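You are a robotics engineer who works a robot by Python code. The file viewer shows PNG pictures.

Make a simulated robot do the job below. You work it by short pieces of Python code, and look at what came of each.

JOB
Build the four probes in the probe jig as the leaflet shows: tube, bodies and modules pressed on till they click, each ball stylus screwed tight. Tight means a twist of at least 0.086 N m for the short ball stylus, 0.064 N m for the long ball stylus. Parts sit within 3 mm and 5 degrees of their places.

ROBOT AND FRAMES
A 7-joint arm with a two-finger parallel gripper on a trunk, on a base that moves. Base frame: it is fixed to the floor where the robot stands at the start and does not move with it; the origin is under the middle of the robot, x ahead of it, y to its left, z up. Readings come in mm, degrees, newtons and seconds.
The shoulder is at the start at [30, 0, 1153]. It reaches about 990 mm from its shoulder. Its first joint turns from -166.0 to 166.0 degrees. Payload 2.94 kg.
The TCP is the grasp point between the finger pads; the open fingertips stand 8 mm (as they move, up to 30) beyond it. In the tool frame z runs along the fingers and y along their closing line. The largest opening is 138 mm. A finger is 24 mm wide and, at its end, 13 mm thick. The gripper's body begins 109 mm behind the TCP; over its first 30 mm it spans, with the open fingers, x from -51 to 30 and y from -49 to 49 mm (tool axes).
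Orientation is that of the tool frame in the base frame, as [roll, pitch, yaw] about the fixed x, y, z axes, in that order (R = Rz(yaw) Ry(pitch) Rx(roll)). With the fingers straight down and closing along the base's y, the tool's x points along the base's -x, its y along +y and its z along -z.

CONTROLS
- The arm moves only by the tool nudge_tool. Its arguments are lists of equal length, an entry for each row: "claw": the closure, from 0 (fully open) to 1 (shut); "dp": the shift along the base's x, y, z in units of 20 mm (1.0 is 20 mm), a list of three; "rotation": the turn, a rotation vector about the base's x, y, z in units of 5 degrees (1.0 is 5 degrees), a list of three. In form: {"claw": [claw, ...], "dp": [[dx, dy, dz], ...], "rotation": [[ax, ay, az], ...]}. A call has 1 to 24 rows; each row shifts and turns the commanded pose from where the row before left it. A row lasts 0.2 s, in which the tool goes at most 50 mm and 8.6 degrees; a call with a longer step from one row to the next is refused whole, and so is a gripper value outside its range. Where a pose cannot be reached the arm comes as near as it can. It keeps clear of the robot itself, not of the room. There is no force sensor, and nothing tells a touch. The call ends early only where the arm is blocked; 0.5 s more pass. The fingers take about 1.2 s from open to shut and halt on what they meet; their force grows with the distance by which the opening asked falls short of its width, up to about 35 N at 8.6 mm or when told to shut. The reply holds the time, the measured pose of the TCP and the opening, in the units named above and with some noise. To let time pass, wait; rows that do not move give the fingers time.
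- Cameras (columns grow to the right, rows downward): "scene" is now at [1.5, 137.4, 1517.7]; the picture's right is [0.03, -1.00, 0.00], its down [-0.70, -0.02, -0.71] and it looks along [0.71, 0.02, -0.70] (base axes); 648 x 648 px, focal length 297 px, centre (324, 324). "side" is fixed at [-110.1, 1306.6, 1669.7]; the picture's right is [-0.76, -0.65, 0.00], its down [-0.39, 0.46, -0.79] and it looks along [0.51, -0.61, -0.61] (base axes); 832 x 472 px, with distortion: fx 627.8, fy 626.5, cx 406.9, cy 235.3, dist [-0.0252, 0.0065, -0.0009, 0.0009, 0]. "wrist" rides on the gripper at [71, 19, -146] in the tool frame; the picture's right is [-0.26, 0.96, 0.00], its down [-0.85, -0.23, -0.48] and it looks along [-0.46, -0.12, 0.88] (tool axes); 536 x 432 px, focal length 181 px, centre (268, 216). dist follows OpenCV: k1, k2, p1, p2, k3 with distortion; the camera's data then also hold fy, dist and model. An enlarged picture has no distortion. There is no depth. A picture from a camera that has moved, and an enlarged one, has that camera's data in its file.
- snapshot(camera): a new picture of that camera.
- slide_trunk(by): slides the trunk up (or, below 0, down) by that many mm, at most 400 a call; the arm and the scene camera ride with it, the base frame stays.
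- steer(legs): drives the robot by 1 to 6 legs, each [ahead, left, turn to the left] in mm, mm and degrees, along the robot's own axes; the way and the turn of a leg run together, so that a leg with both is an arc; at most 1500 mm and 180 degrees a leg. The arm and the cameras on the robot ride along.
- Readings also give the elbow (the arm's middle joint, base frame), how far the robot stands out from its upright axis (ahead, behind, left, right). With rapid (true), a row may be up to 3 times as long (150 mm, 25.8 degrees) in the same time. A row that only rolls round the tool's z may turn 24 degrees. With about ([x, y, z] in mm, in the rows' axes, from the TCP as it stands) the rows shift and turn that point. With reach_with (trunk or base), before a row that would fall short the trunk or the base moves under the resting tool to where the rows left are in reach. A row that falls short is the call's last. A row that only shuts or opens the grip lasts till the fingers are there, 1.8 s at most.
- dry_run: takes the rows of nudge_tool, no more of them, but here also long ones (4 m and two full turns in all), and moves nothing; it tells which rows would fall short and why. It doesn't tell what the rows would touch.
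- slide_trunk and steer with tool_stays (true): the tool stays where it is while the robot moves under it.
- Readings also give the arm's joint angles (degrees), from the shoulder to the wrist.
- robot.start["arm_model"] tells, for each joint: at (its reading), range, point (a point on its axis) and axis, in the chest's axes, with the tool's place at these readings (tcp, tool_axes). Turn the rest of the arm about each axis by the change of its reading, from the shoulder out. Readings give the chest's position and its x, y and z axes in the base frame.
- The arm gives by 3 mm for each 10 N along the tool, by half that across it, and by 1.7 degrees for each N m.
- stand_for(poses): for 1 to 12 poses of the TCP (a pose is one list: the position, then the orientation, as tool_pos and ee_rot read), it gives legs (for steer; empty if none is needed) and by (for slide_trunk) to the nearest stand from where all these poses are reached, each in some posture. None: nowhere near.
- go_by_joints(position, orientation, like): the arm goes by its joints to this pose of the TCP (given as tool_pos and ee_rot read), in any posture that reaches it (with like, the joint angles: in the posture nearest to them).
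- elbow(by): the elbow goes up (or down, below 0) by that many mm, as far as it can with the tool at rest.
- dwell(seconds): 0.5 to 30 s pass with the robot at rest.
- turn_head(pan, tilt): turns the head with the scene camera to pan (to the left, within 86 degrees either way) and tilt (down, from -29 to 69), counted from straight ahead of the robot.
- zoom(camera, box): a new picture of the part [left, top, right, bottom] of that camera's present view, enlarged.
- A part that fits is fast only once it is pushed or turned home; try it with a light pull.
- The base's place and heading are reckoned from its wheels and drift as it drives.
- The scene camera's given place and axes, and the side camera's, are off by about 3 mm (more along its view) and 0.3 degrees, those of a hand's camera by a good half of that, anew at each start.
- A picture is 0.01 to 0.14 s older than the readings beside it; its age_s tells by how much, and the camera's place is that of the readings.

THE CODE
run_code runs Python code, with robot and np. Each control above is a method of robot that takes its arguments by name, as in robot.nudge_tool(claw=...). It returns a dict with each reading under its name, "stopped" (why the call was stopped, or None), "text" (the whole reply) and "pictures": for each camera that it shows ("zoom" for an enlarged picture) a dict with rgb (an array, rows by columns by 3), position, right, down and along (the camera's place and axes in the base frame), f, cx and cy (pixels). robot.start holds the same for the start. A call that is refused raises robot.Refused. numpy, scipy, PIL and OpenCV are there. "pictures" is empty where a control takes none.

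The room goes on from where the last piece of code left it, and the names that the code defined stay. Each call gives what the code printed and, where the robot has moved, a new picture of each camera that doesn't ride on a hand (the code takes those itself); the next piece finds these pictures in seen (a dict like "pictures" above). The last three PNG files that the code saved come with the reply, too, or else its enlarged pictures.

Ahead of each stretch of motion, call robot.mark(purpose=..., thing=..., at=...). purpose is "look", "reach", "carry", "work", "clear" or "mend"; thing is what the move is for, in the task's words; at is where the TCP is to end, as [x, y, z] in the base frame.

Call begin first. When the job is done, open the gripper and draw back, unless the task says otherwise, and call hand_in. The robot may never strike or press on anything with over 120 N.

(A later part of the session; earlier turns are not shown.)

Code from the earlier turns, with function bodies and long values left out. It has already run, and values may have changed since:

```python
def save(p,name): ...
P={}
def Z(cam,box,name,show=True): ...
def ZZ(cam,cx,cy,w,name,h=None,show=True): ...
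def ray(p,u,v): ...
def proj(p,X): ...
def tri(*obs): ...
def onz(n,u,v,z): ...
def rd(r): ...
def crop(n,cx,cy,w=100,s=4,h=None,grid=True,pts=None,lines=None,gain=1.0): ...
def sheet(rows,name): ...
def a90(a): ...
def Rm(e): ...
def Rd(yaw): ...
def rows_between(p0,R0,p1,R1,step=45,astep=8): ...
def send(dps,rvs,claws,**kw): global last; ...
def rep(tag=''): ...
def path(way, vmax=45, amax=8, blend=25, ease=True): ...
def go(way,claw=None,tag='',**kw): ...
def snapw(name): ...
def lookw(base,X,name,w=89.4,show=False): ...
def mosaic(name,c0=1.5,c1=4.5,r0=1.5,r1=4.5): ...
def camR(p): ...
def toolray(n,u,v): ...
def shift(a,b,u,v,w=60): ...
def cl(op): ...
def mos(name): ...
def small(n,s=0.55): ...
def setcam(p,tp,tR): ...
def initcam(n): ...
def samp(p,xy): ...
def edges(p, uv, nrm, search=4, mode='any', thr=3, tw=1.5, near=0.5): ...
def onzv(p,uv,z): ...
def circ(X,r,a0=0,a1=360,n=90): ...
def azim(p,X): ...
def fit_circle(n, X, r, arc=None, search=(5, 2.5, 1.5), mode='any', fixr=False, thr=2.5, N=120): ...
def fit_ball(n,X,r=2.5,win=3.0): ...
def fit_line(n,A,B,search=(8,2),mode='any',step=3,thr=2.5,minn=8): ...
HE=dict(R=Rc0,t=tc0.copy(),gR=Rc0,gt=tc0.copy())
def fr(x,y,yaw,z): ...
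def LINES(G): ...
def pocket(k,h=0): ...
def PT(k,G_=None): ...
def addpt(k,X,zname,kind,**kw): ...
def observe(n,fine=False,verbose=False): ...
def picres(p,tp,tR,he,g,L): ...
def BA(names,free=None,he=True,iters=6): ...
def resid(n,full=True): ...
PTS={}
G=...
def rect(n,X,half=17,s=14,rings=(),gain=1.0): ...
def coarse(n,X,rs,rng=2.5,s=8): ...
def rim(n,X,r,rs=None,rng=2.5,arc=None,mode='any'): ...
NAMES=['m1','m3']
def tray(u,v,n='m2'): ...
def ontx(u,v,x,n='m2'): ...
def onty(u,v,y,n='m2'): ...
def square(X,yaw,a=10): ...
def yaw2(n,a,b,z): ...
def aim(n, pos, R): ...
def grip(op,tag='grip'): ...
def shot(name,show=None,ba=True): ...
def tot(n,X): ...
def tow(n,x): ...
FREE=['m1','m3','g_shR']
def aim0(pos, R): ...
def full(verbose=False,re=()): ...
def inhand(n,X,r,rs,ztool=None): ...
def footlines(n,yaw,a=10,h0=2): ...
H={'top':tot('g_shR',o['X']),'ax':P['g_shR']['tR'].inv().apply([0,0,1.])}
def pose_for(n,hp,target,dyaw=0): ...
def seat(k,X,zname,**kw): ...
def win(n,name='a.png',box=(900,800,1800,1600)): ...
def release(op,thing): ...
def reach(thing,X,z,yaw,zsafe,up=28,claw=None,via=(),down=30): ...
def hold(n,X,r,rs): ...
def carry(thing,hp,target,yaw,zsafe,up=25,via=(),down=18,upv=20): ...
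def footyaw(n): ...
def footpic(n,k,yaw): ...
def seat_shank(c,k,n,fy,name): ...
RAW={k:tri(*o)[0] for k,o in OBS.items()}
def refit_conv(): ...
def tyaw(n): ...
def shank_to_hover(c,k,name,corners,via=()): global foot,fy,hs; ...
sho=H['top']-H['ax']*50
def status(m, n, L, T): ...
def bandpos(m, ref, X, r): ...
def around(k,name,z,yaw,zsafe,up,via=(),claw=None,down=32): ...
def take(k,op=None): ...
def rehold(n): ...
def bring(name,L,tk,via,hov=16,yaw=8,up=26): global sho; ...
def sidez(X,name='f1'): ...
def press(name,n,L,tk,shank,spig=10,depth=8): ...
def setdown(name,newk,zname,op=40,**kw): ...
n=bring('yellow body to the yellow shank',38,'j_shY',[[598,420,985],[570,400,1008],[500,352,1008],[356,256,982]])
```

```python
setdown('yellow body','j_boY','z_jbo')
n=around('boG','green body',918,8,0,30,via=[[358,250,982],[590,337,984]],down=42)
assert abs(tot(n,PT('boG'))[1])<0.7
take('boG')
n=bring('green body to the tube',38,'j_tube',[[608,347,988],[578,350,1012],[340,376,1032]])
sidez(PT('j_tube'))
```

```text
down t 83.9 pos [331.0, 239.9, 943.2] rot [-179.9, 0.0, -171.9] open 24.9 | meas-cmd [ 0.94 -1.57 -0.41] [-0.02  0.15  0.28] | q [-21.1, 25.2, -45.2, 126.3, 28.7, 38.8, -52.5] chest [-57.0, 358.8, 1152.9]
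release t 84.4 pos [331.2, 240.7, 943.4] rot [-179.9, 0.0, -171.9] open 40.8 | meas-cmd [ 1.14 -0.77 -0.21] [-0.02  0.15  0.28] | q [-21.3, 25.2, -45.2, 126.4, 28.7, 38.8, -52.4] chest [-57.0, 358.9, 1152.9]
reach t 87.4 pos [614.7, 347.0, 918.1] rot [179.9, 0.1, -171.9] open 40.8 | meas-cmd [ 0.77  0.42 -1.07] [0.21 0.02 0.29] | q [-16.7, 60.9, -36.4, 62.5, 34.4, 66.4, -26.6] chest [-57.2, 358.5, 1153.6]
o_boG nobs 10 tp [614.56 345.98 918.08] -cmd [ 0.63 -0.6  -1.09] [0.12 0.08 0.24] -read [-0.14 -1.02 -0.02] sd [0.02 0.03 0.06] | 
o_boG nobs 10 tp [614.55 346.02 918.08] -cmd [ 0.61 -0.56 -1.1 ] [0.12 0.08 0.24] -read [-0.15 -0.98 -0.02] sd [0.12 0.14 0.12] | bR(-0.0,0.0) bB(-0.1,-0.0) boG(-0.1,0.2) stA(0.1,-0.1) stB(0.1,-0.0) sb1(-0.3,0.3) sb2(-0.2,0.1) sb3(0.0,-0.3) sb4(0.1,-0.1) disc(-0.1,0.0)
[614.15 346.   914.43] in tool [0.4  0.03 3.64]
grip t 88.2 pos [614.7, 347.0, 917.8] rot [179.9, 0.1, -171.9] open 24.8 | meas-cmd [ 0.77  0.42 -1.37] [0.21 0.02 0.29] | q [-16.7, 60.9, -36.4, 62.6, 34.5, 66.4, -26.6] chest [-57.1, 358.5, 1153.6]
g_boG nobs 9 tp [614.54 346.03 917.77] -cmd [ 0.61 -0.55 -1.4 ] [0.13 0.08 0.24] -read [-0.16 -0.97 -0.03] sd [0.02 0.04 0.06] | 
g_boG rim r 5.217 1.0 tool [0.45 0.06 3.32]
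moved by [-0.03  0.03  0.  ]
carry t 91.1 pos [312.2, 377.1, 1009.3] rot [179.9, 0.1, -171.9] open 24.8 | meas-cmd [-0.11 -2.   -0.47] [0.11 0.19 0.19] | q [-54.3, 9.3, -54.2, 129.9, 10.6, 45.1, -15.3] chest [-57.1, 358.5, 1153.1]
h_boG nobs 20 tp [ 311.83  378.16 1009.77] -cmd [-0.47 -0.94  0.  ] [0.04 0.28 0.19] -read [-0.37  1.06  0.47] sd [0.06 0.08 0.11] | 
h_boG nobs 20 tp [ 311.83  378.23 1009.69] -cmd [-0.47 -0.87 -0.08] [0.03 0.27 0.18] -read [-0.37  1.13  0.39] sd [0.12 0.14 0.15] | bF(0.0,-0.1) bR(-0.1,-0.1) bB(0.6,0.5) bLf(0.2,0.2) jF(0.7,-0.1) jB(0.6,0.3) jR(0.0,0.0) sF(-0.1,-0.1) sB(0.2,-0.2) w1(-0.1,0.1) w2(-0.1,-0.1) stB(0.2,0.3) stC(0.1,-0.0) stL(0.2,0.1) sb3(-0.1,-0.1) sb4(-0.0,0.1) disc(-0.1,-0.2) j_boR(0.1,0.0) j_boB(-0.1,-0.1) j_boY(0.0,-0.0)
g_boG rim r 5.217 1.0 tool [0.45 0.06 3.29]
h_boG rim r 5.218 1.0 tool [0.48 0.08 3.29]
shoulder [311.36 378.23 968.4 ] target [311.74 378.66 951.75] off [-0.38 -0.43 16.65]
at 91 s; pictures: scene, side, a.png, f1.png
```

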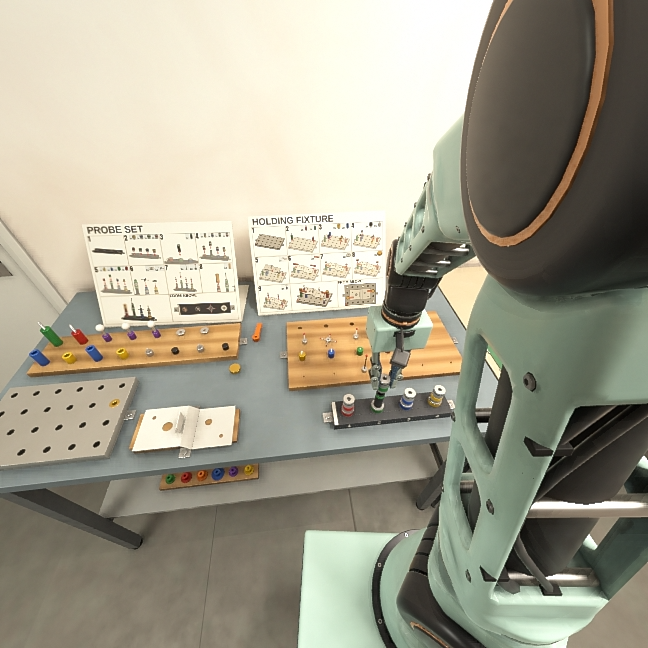

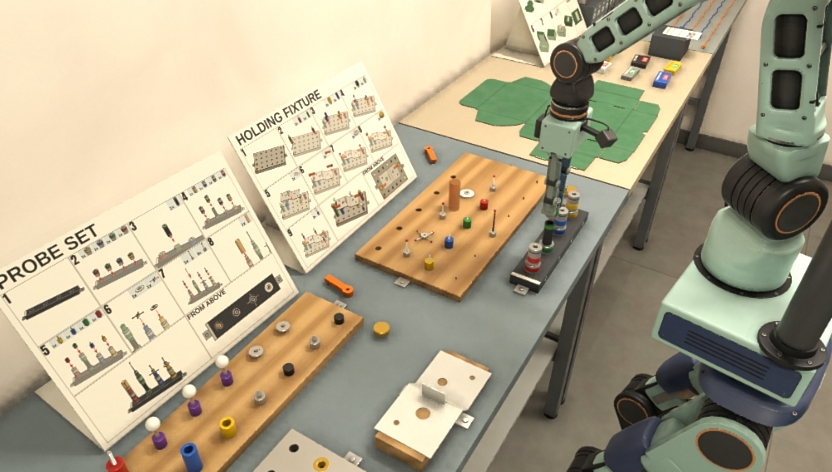

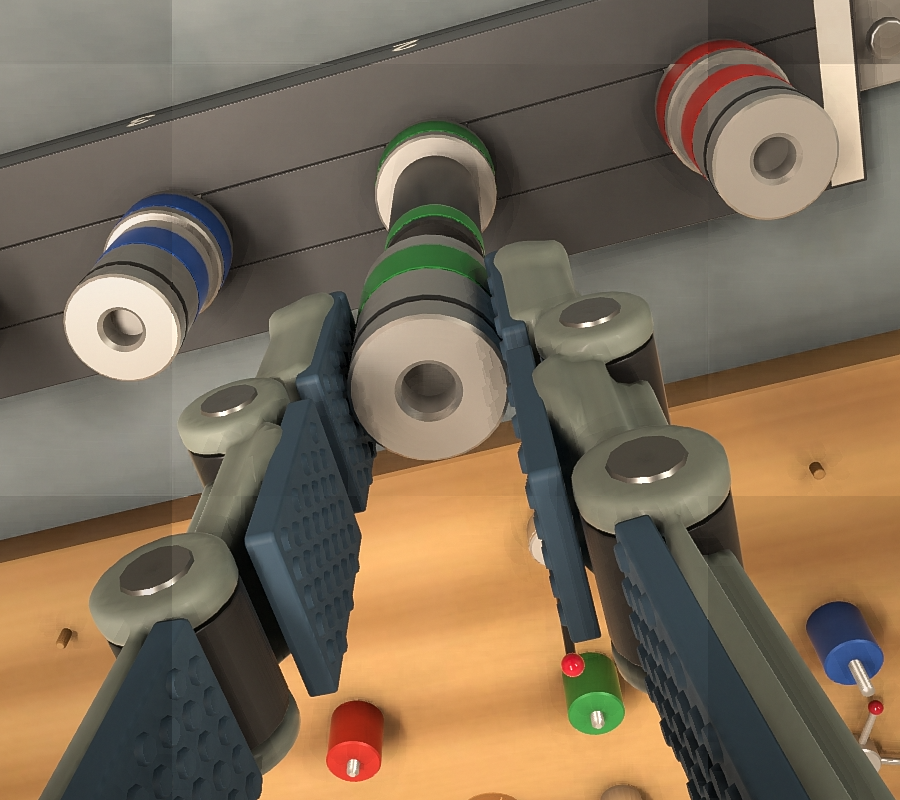

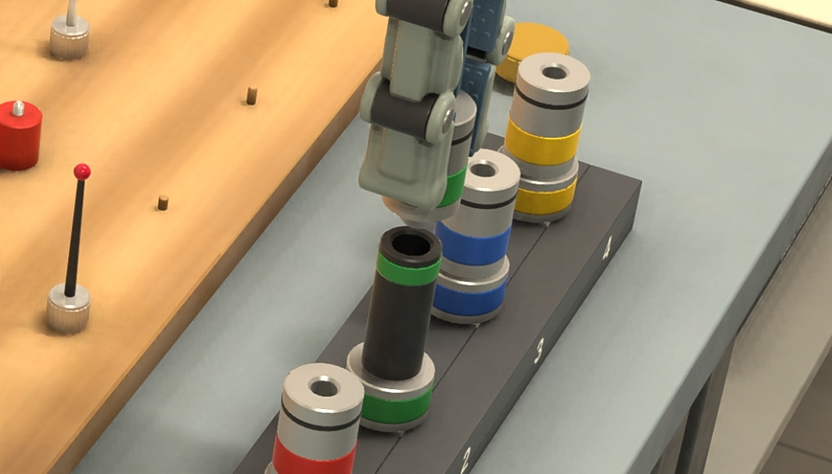

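```python
press('green body',n,38,'j_tube','j_shG')
```

```text
press t 92.8 pos [312.3, 378.1, 993.2] rot [179.8, 0.2, -172.0] open 24.8 | meas-cmd [-0.37 -1.43  8.08] [0.22 0.13 0.09] | q [-51.5, 12.5, -52.1, 130.7, 14.8, 42.5, -19.2] chest [-58.8, 359.5, 1153.5]
p_boG nobs 18 tp [312.55 378.6  992.95] -cmd [-0.12 -0.92  7.83] [0.15 0.17 0.12] -read [ 0.25  0.5  -0.25] sd [0.05 0.06 0.07] | 
p_boG force ~26.4 N side [ 0.35 -0.05] slip 0.16 dy 0.00 r 5.212 top z 989.82 gap 0.07
pull t 93.4 pos [312.7, 378.2, 994.0] rot [179.9, 0.3, -172.0] open 24.8 | meas-cmd [ 0.03 -1.33 -2.12] [0.13 0.01 0.09] | q [-52.1, 11.6, -52.4, 130.9, 13.7, 42.5, -18.1] chest [-57.4, 361.3, 1151.8]
u_boG nobs 19 tp [312.46 378.6  993.95] -cmd [-0.21 -0.93 -2.17] [0.09 0.08 0.12] -read [-0.24  0.4  -0.05] sd [0.05 0.06 0.08] | bB(-2.5,-2.2)
u_boG force ~-7.0 N side [ 0.27 -0.06] slip 0.20 dy -0.00 r 5.214 top z 990.86 gap 1.11
shank shift in the hand picture [-0.12  0.11] if it had stayed [ 0.42 -1.43]
at 93 s; pictures: scene, side, a.png, sh.png, f1.png
```

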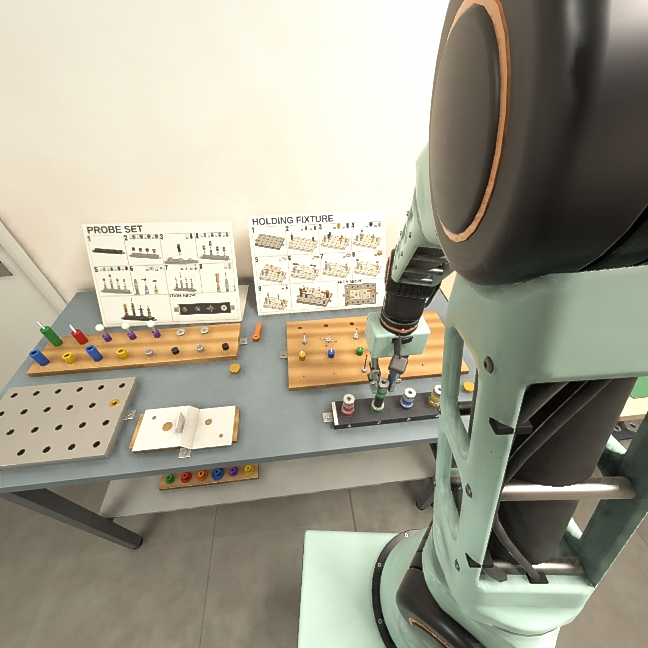

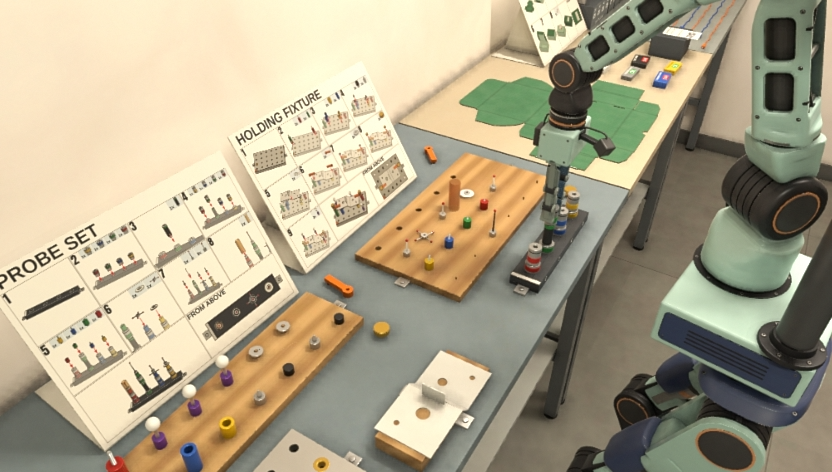

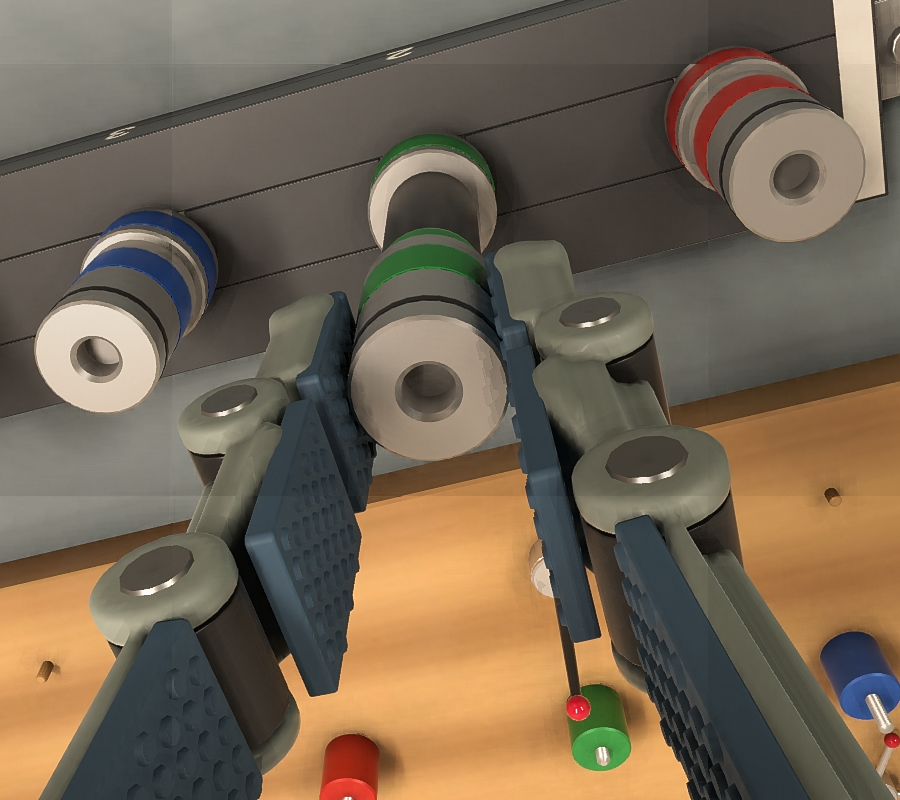

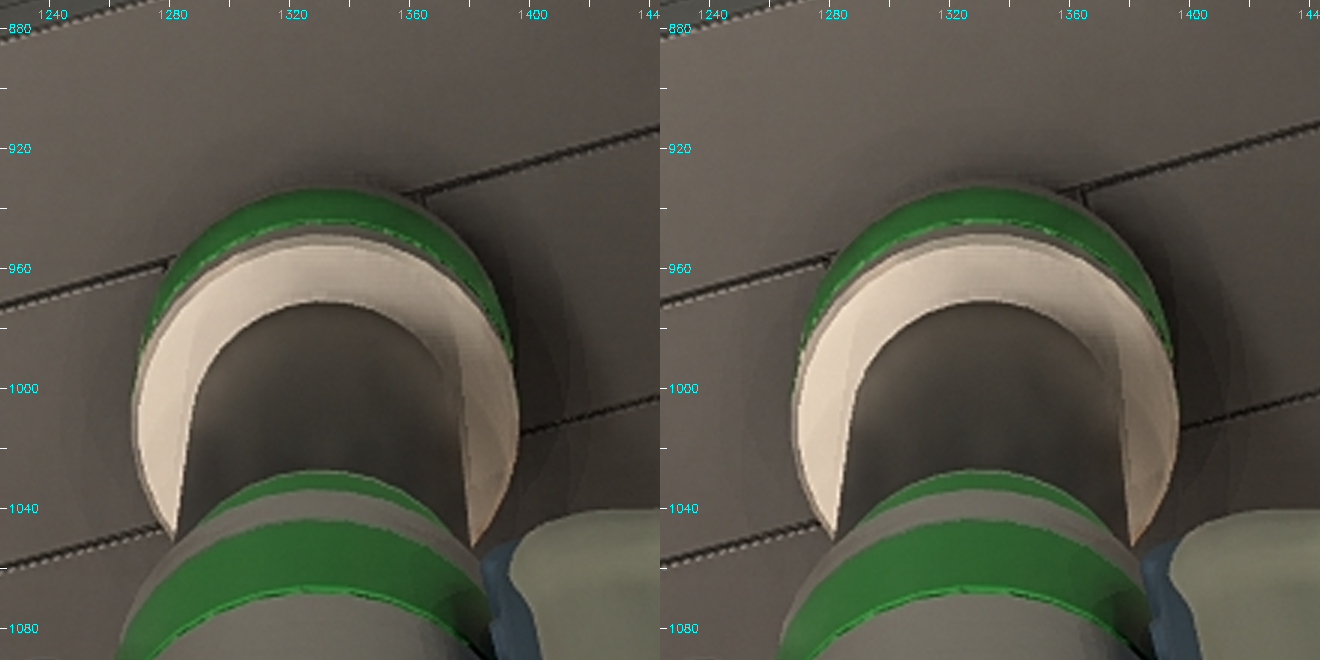

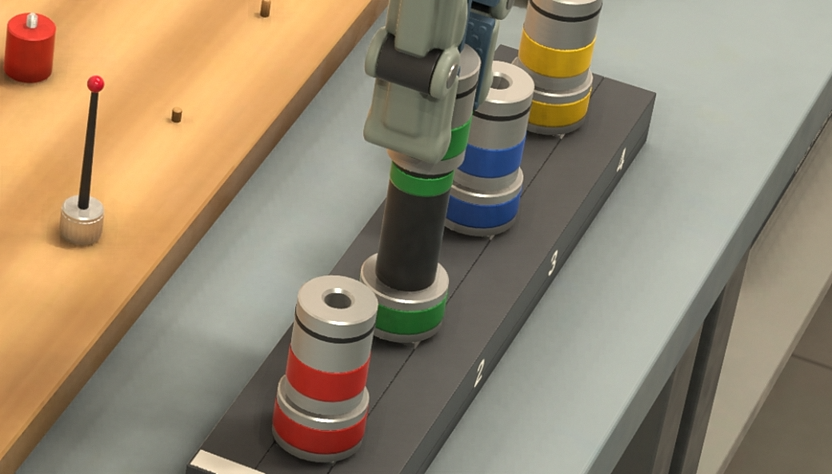

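```python
conv=refit_conv()
MO={c:conv(RAW['mo'+c]) for c in 'RGBY'};print(MO)
def vis(X,names=None,m=60):
    out=[]
    for n in names or NAMES:
        p=P[n]
        if (X-p['position'])@p['along']<30: continue
        u,v=proj(p,X)
        if m<u<2680-m and m<v<1728-m and p['rgb'].shape[1]==2680: out.append((n,int(u),int(v)))
    return out
rows=[]
for c,ns in {'R':['m3','g_shG','g_shY','o_boG'],'G':['g_shG','h_boG','o_boY','o_boR'],'B':['h_boG','o_boR','o_boB','o_boY'],'Y':['h_boG','h_boR','o_boB','o_boR']}.items():
    X=MO[c].copy();X[2]=894
    rows.append([rect(n,X,15,11,rings=(8.5,2)) for n in ns])
sheet(rows,'sh.png')
```

```text
['shR', 'shG', 'shY', 'boR', 'boG', 'boB', 'stA', 'stB', 'stC', 'stL', 'sb1', 'sb2', 'sb3', 'sb4', 'disc', 'tube'] [0.24 0.57 0.55]
{'R': array([495.54, 329.08, 900.  ]), 'G': array([484.27, 408.3 , 900.58]), 'B': array([472.98, 487.58, 907.95]), 'Y': array([461.87, 566.48, 908.33])}
at 93 s; pictures: sh.png
```

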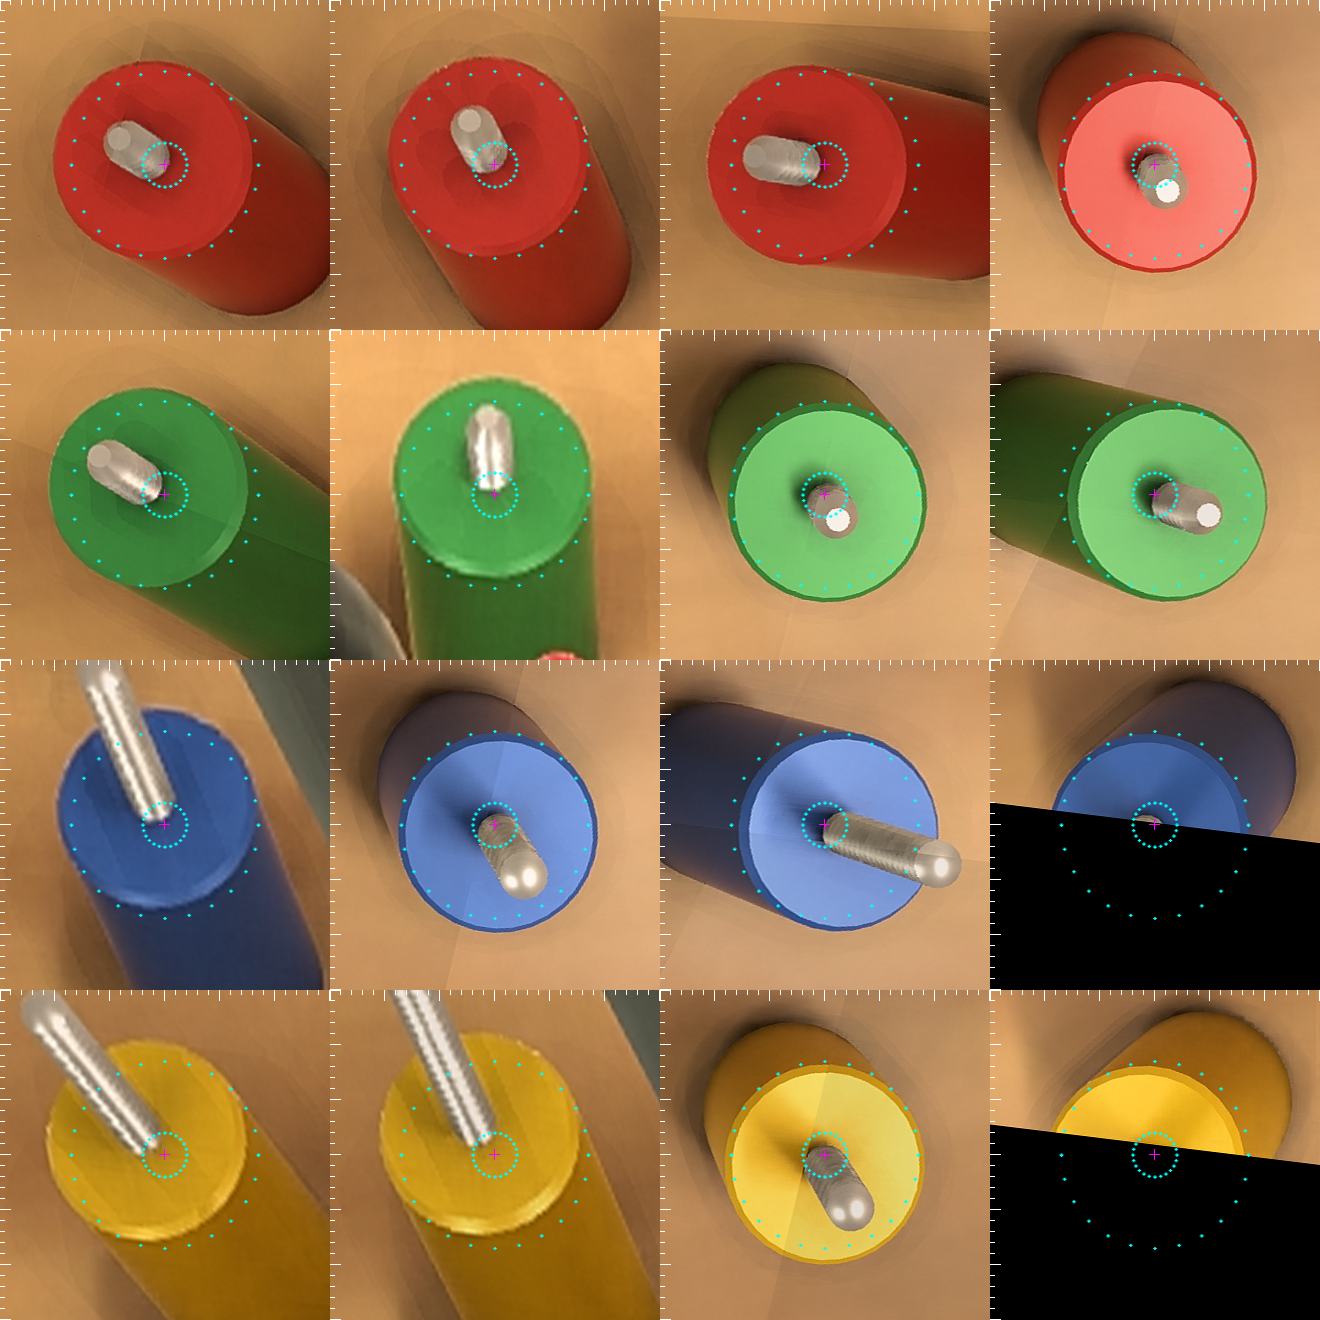

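```python
for c in 'RGBY':
    X=MO[c].copy();X[2]=895.6;addpt('mo'+c,X,'z_mo','circ',r=9.0,rs=[9.0])
def add_obs(k,names,rng=1.5,show=True):
    v=PTS[k]
    for n,_,_ in vis(PT(k),names,70):
        p=P[n]
        if k not in p['on']: p['on'].append(k)
        p['ob']=[o for o in p['ob'] if o[1]!=k]
        o=rim(n,PT(k),v['r'],v['rs'],rng=rng,arc=v.get('arc'))
        if o and o['frac']>0.75 and o['sc']>0.35 and abs(o['r']-v['r'])<0.2:
            p['ob'].append(('P',k,o['uv'],0.6))
            if show: print(k,n,o['X'][:2],round(o['r'],2),round(o['frac'],2))
base=[n for n in NAMES if n[0] in 'moh' or n.startswith('g_sh')]
for c in 'RGBY': add_obs('mo'+c,base,show=False)
full()
for c in 'RGBY': add_obs('mo'+c,base,0.6,show=(c in 'RY'))
full()
print({k:round(float(v),2) for k,v in G.items() if '.' not in k})
for k in PTS:
    if PTS[k]['on']: print(k,PT(k))
print(HE['t'])
```

```text
moR m3 [495.31 329.18] 8.96 1.0
moR g_shR [495.31 329.17] 8.94 1.0
moR g_shG [495.28 329.17] 8.95 0.93
moR g_shY [495.28 329.18] 8.94 1.0
moR h_boB [495.31 329.15] 8.95 0.95
moR o_boY [495.34 329.18] 8.97 1.0
moR o_boG [495.34 329.19] 8.96 1.0
moR h_boG [495.27 329.21] 8.93 0.96
moY h_shG [461.55 566.87] 9.01 0.94
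moY h_shB [461.48 566.79] 9.01 0.88
moY h_tube [461.57 566.83] 9.01 0.92
moY h_boR [461.63 566.86] 8.98 0.96
moY o_boB [461.54 566.82] 8.98 0.99
moY h_boB [461.57 566.89] 9.03 0.97
moY h_boG [461.56 566.84] 8.98 0.96
{'bx': 434.24, 'by': 118.47, 'byaw': 8.08, 'bz': 875.61, 'bL': 480.03, 'bW': 240.01, 'jx': 316.36, 'jy': 344.13, 'jyaw': 8.1, 'jz': 882.47, 'jW': 59.48, 'jL': 279.57, 'js': 10.31, 'jc': 10.5, 'pitch': 70.0, 'w1': 130.96, 'w2': 139.03, 'wz': 0.36, 'z_sh': 909.53, 'z_bo': 914.46, 'z_st': 914.44, 'z_stL': 940.56, 'z_sb': 880.45, 'z_disc': 884.44, 'z_tube': 926.44, 'z_jsh': 901.56, 'z_jtube': 951.72, 'z_jbo': 939.63, 'z_mo': 895.86}
stA [520.57 255.56 914.44]
stB [543.38 416.18 914.44]
stC [520.15 564.43 914.44]
stL [424.58 399.91 940.56]
sb1 [551.87 491.43 880.45]
sb2 [524.25 474.18 880.45]
sb3 [506.97 501.76 880.45]
sb4 [534.58 519.03 880.45]
disc [555.25 309.89 884.44]
j_boR [301.45 448.16 939.63]
j_boB [321.49 309.82 939.63]
j_boY [331.41 240.51 939.63]
moR [495.32 329.18 895.86]
moG [484.06 408.37 895.86]
moB [472.78 487.58 895.86]
moY [461.54 566.84 895.86]
[  70.93   21.09 -145.19]
at 93 s; pictures: none, as the robot has not moved
```

```python
print('pad tip',onty(1259,1291-200,-10,'g_tube'),onty(1259,1090,-9.95,'g_tube'))
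setdown('green body','j_boG','z_jboG',op=38)
n=around('moR','red module',907.5,8,0,30,via=[[338,372,1026],[430,347,990],[478,334,955]],claw=cl(34))
assert abs(tot(n,PT('moR'))[1])<0.7
take('moR')
sidez(PT('moR'),'f2');win('g_moR','b.png')
```

```text
pad tip [  9.56 -10.    29.27] [ 9.73 -9.95 29.29]
down t 94.1 pos [312.4, 379.1, 993.1] rot [179.9, 0.2, -171.9] open 24.8 | meas-cmd [-0.27 -0.43  0.18] [0.12 0.11 0.19] | q [-51.8, 12.0, -52.2, 130.9, 14.1, 42.4, -18.5] chest [-57.8, 361.3, 1152.3]
release t 94.7 pos [313.0, 378.5, 991.2] rot [179.9, 0.2, -171.9] open 39.1 | meas-cmd [ 0.33 -1.03 -1.72] [0.12 0.11 0.19] | q [-51.6, 12.2, -52.0, 130.9, 14.3, 42.3, -18.7] chest [-57.5, 361.3, 1152.2]
reach t 97.1 pos [494.5, 328.3, 908.5] rot [180.0, 0.1, -171.8] open 33.9 | meas-cmd [-0.49 -1.45  0.13] [0.17 0.08 0.32] | q [-24.1, 46.1, -38.5, 96.7, 35.9, 50.0, -37.9] chest [-57.4, 361.3, 1151.9]
o_moR nobs 15 tp [495.57 328.6  907.28] -cmd [ 0.58 -1.15 -1.09] [ 0.22 -0.    0.26] -read [ 1.07  0.3  -1.22] sd [0.02 0.03 0.03] | 
o_moR nobs 15 tp [495.56 328.58 907.29] -cmd [ 0.58 -1.17 -1.07] [0.23 0.02 0.26] -read [ 1.06  0.28 -1.21] sd [0.1 0.1 0.1] | bF(0.5,0.6) bR(0.5,0.1) bB(0.2,0.4) jB(-0.7,-0.3) stA(-0.1,0.0) stB(0.1,0.2) stL(0.1,-0.1) sb1(0.1,-0.1) sb2(-0.4,0.1) sb3(-0.3,-0.0) sb4(0.1,0.1) disc(-0.0,-0.0) moR(0.1,0.2) moG(0.2,0.2) moB(0.1,0.1)
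[495.29 329.17 895.84] in tool [ 0.22  0.62 11.46]
grip t 97.9 pos [494.5, 328.4, 908.5] rot [180.0, 0.1, -171.9] open 17.9 | meas-cmd [-0.49 -1.35  0.13] [0.17 0.08 0.22] | q [-24.1, 46.1, -38.5, 96.7, 35.9, 49.9, -37.9] chest [-57.4, 361.3, 1151.9]
g_moR nobs 13 tp [495.56 328.62 907.29] -cmd [ 0.57 -1.12 -1.08] [ 0.23 -0.01  0.26] -read [ 1.06  0.22 -1.21] sd [0.02 0.03 0.03] | 
g_moR rim r 8.978 0.75 tool [ 0.19 -0.05 11.5 ]
moved by [ 0.12 -0.62  0.  ]
at 98 s; pictures: scene, side, a.png, f2.png, b.png
```

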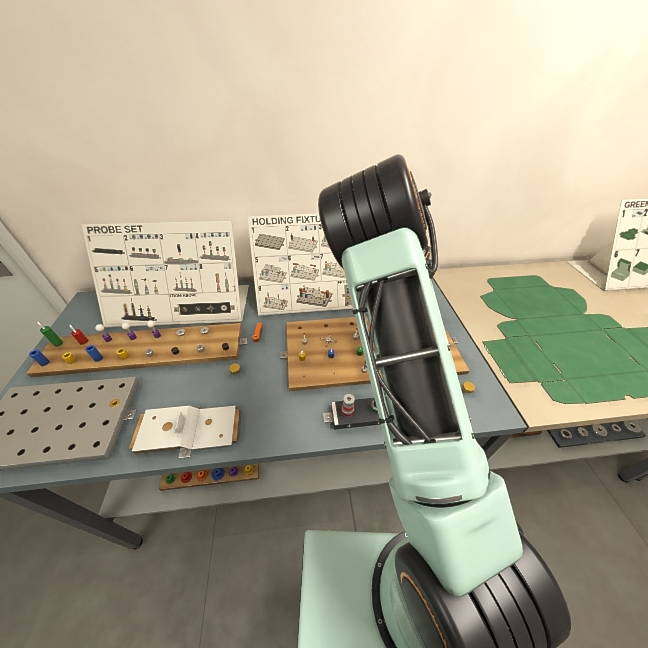

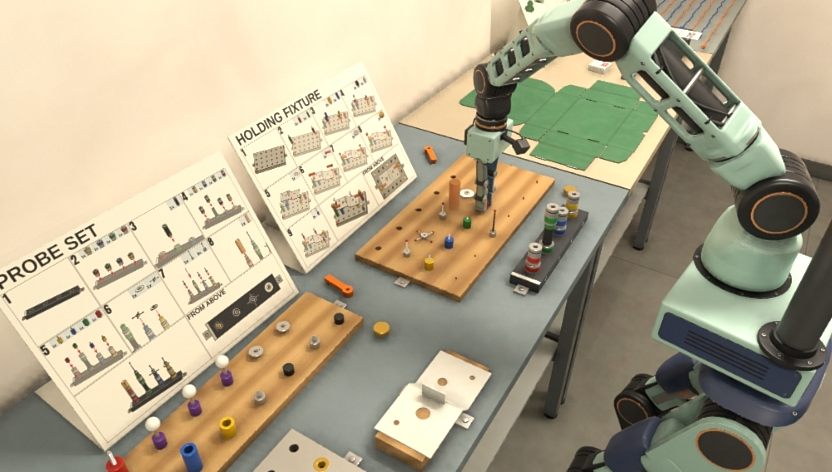

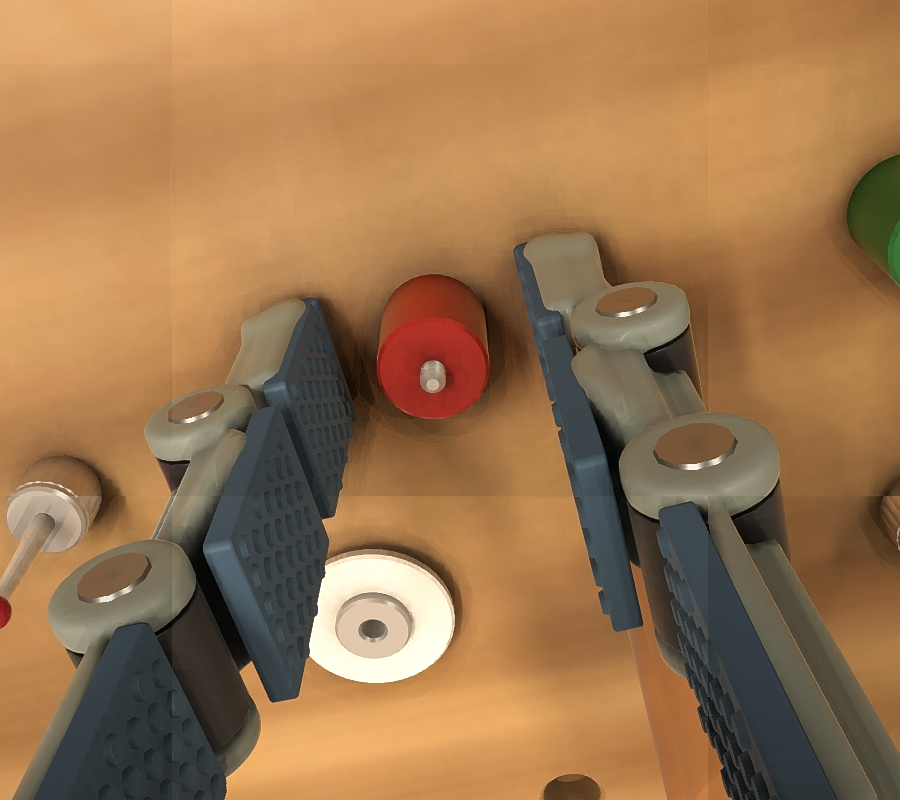

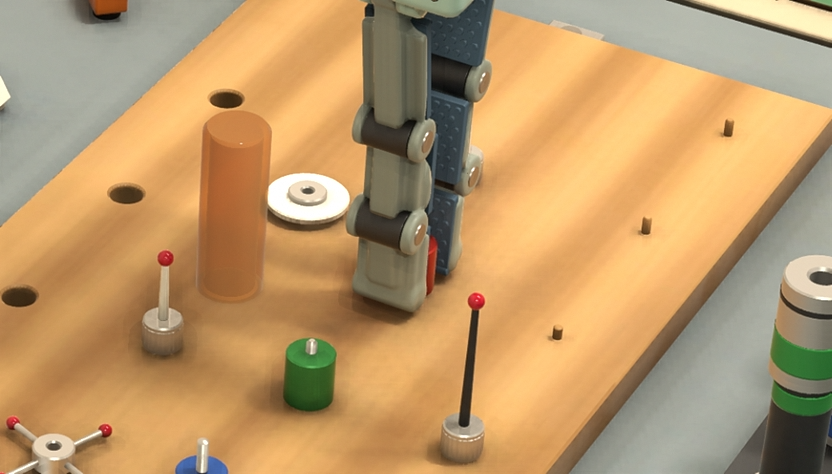

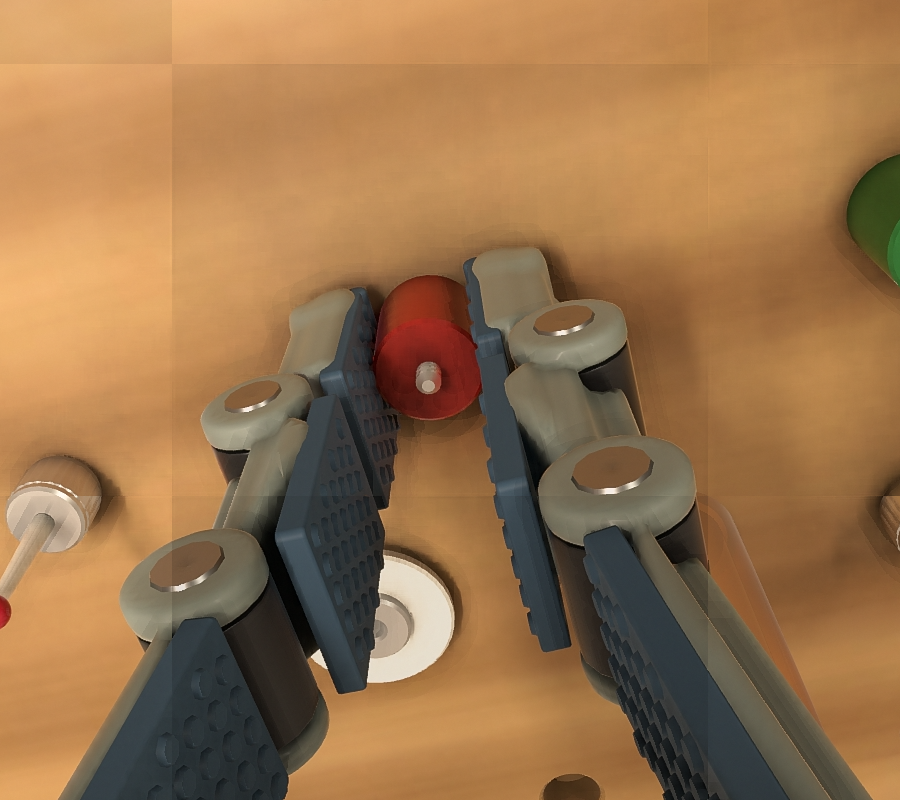

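```python
n=bring('red module to the red body',19.4,'j_boR',[[488,338,975],[462,375,1000],[405,440,1004],[335,453,1004]],hov=14,up=22)
sidez(PT('j_boR'));ZZ('scene',352,392,108,'f2')
```

```text
carry t 100.6 pos [302.1, 449.8, 984.9] rot [180.0, 0.1, -171.9] open 17.9 | meas-cmd [ 0.91  1.01 -0.1 ] [0.02 0.38 0.17] | q [-64.0, 13.9, -52.7, 131.3, 16.8, 41.2, -9.0] chest [-57.3, 361.4, 1152.2]
h_moR nobs 18 tp [301.98 449.6  984.32] -cmd [ 0.79  0.82 -0.68] [0.11 0.3  0.21] -read [-0.12 -0.2  -0.58] sd [0.06 0.06 0.1 ] | 
h_moR nobs 18 tp [301.97 449.6  984.35] -cmd [ 0.79  0.81 -0.64] [0.11 0.31 0.21] -read [-0.13 -0.2  -0.55] sd [0.12 0.13 0.15] | bF(-0.2,-0.1) bR(0.3,0.2) bLf(-0.1,0.3) jF(0.5,-0.0) jB(0.4,0.5) jR(-0.6,-0.5) sF(-0.2,0.0) sB(0.1,-0.1) w1(-0.0,-0.0) w2(0.0,0.1) sb1(-0.1,0.4) sb2(-0.0,-0.1) j_boB(0.1,-0.1) j_boY(0.1,0.0) moG(-0.2,0.0) moB(0.0,-0.1) moY(-0.0,-0.3) j_boG(0.0,-0.0)
g_moR rim r 8.978 0.75 tool [ 0.19 -0.05 11.53]
h_moR rim r 8.941 0.79 tool [ 0.26 -0.03 11.53]
shoulder [301.83 449.56 953.43] target [301.45 448.17 939.58] off [ 0.38  1.38 13.85]
at 101 s; pictures: scene, side, a.png, f1.png, f2.png
```

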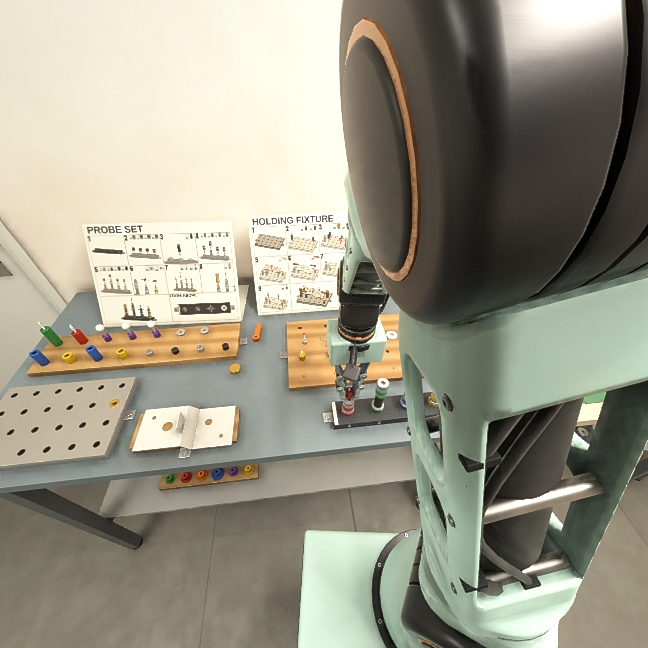

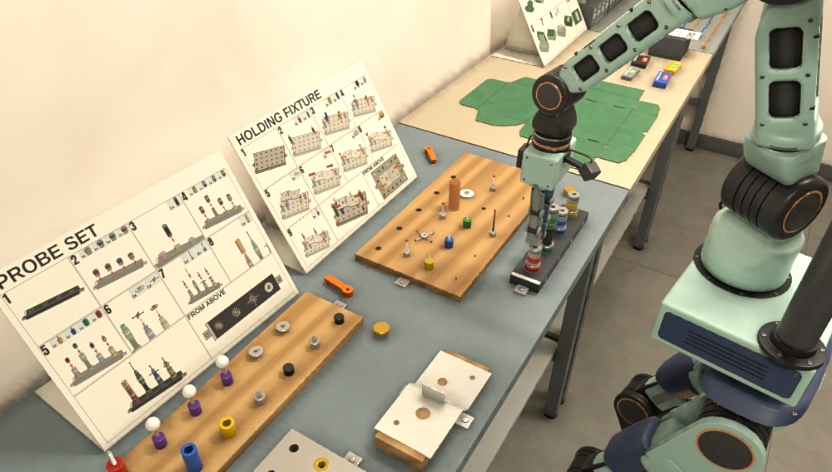

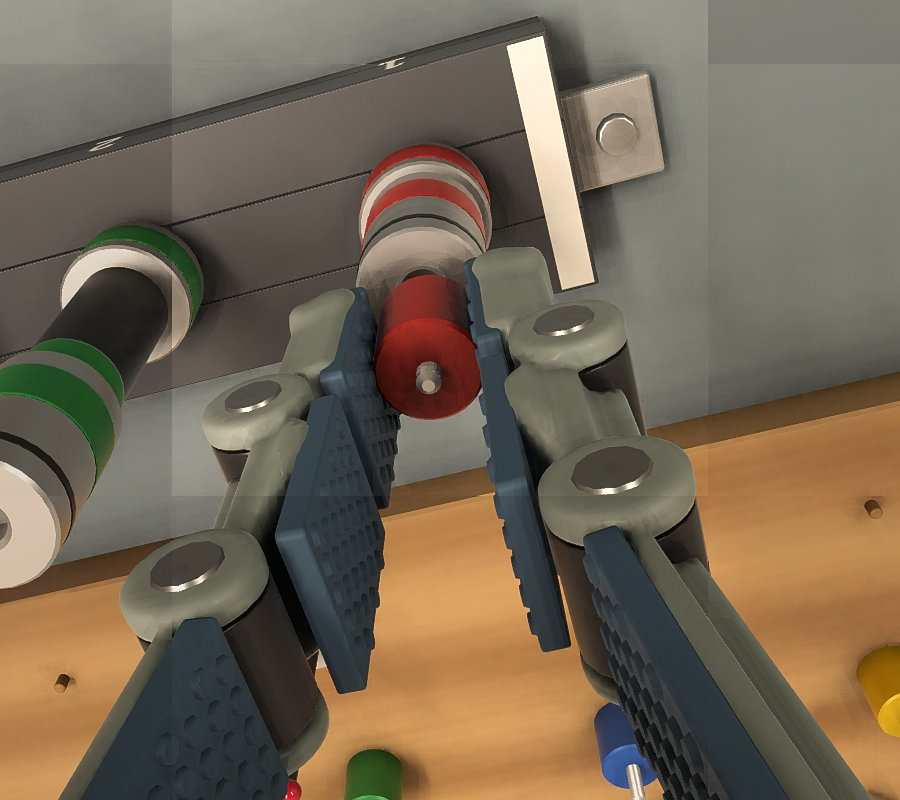

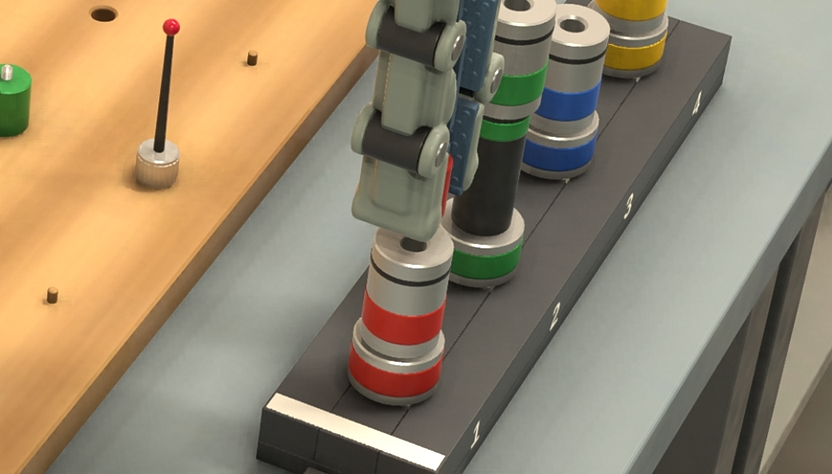

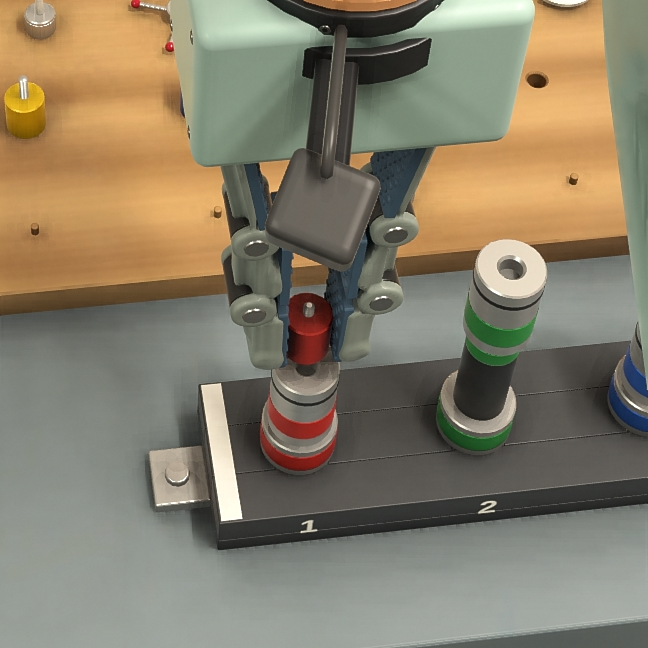

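```python
def quick(name):
    # only the middle tile, to compare with the last full picture
    W,Hh=536/6,72
    return robot.zoom(camera='wrist',box=[2.5*W,2.15*Hh,3.5*W,3.15*Hh])['pictures']['zoom']
m='h2_moR';shot(m);print(P[m]['tp']-P[n]['tp'],P[m]['orig'][0],P[n]['orig'][0],P[m]['age_s'],P[n]['age_s'])
for nn in FREE[-14:]: p=P[nn];print(nn,p['tp'].round(0),p['tp']-p['cp'],(p['tR']*p['cR'].inv()).as_rotvec(degrees=True),p['rd']['joint angles'])
```

```text
h2_moR nobs 18 tp [301.97 449.6  984.35] -cmd [ 0.79  0.81 -0.64] [0.11 0.31 0.22] -read [-0.13 -0.2  -0.55] sd [0.05 0.05 0.07] | 
[ 0.  0. -0.] [ 229.   457.7 1129.2] [ 229.   457.7 1129.2] 0.048 0.048
g_shY [546. 187. 921.] [ 0.25 -1.11 -0.86] [ 0.04  0.11 -0.14] [-5.2, 54.1, -36.9, 76.8, 33.9, 60.0, -49.5]
h_shY [331. 240. 932.] [ 0.64 -0.97 -1.01] [0.17 0.48 0.19] [-19.8, 26.7, -43.7, 126.5, 30.2, 37.6, -53.7]
o_tube [626. 267. 927.] [ 0.39 -0.49 -1.44] [ 0.09 -0.02  0.24] [-7.8, 63.1, -35.8, 55.4, 33.6, 70.0, -31.3]
h_tube [311. 379. 970.] [-0.5  -0.24 -0.65] [0.06 0.37 0.18] [-49.1, 15.8, -49.7, 132.4, 19.2, 38.7, -22.9]
o_boR [592. 504. 918.] [ 0.58 -0.34 -0.69] [0.07 0.14 0.2 ] [-31.2, 59.5, -35.3, 64.7, 33.1, 65.1, -12.1]
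h_boR [303. 448. 959.] [ 0.93 -0.58 -0.61] [0.1  0.36 0.1 ] [-59.0, 17.7, -48.1, 132.3, 21.5, 37.5, -13.4]
o_boB [581. 584. 918.] [ 1.5  -0.16 -0.8 ] [-0.    0.21  0.28] [-37.4, 62.0, -36.2, 59.9, 34.2, 67.5, -4.3]
h_boB [322. 310. 959.] [-0.21 -0.87 -1.11] [0.03 0.41 0.29] [-36.0, 19.8, -48.9, 130.3, 23.8, 38.8, -38.4]
o_boY [602. 425. 918.] [-0.15 -0.74 -1.34] [0.01 0.14 0.24] [-24.8, 59.4, -36.5, 65.8, 34.2, 64.9, -20.1]
h_boY [331. 240. 958.] [ 0.5  -1.06 -1.22] [0.01 0.12 0.24] [-23.5, 23.1, -47.8, 126.2, 26.6, 40.4, -50.8]
o_boG [614. 346. 918.] [ 0.56 -0.55 -1.03] [0.12 0.08 0.24] [-16.7, 60.9, -36.4, 62.5, 34.4, 66.4, -26.6]
h_boG [ 312.  378. 1010.] [-0.52 -0.91  0.01] [0.03 0.27 0.18] [-54.3, 9.3, -54.2, 129.9, 10.6, 45.1, -15.3]
o_moR [496. 329. 907.] [ 0.55 -1.18 -1.04] [0.22 0.02 0.26] [-24.1, 46.1, -38.5, 96.7, 35.9, 50.0, -37.9]
h_moR [302. 450. 984.] [ 0.79  0.81 -0.64] [0.11 0.31 0.21] [-64.0, 13.9, -52.7, 131.3, 16.8, 41.2, -9.0]
at 101 s; pictures: 1047_zoom.png, 1048_zoom.png, 1049_zoom.png
```

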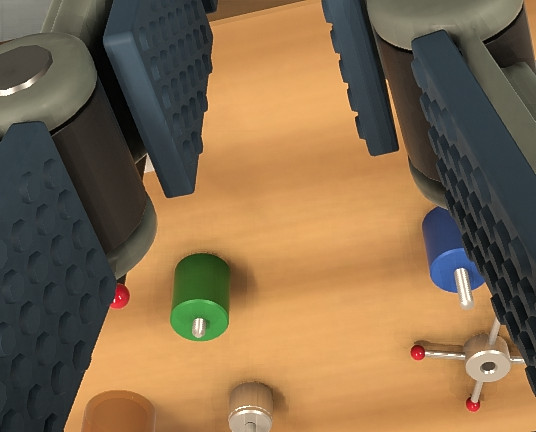

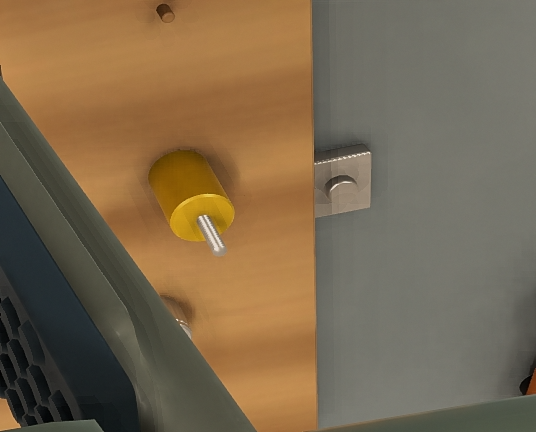

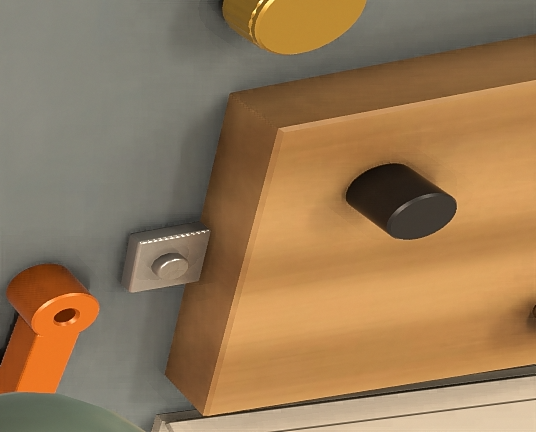

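```python
NAMES.remove('h2_moR')
def closer(n,T,h,name):
    a=aim(n,*pose_for(n,sho,T+[0,0,h]))
    go([(*a,2.5)],tag='closer')
    m='c_'+H['k'];shot(m);inhand(m,tow(m,H['top']),H['r'],H['rs']);print('off',tow(m,sho)-T);return m
n=closer(n,PT('j_boR'),10,'red module')
if np.linalg.norm((tow(n,sho)-PT('j_boR'))[:2])<0.7: press('red module',n,19.4,'j_boR','j_shR',spig=6)
```

```text
closer t 101.2 pos [301.9, 447.9, 979.9] rot [180.0, 0.1, -171.9] open 17.9 | meas-cmd [ 1.1   0.48 -1.25] [0.05 0.39 0.17] | q [-63.2, 14.5, -52.3, 131.6, 17.6, 40.6, -10.0] chest [-57.3, 361.4, 1152.2]
c_moR nobs 17 tp [301.9  447.44 980.25] -cmd [ 1.1   0.02 -0.9 ] [0.13 0.35 0.21] -read [ 0.   -0.46  0.35] sd [0.05 0.05 0.07] | 
c_moR rim r 8.941 0.78 tool [ 0.26 -0.04 11.53]
off [ 0.29 -0.78  9.75]
at 101 s; pictures: scene, side, 1068_zoom.png, 1069_zoom.png, 1070_zoom.png
```

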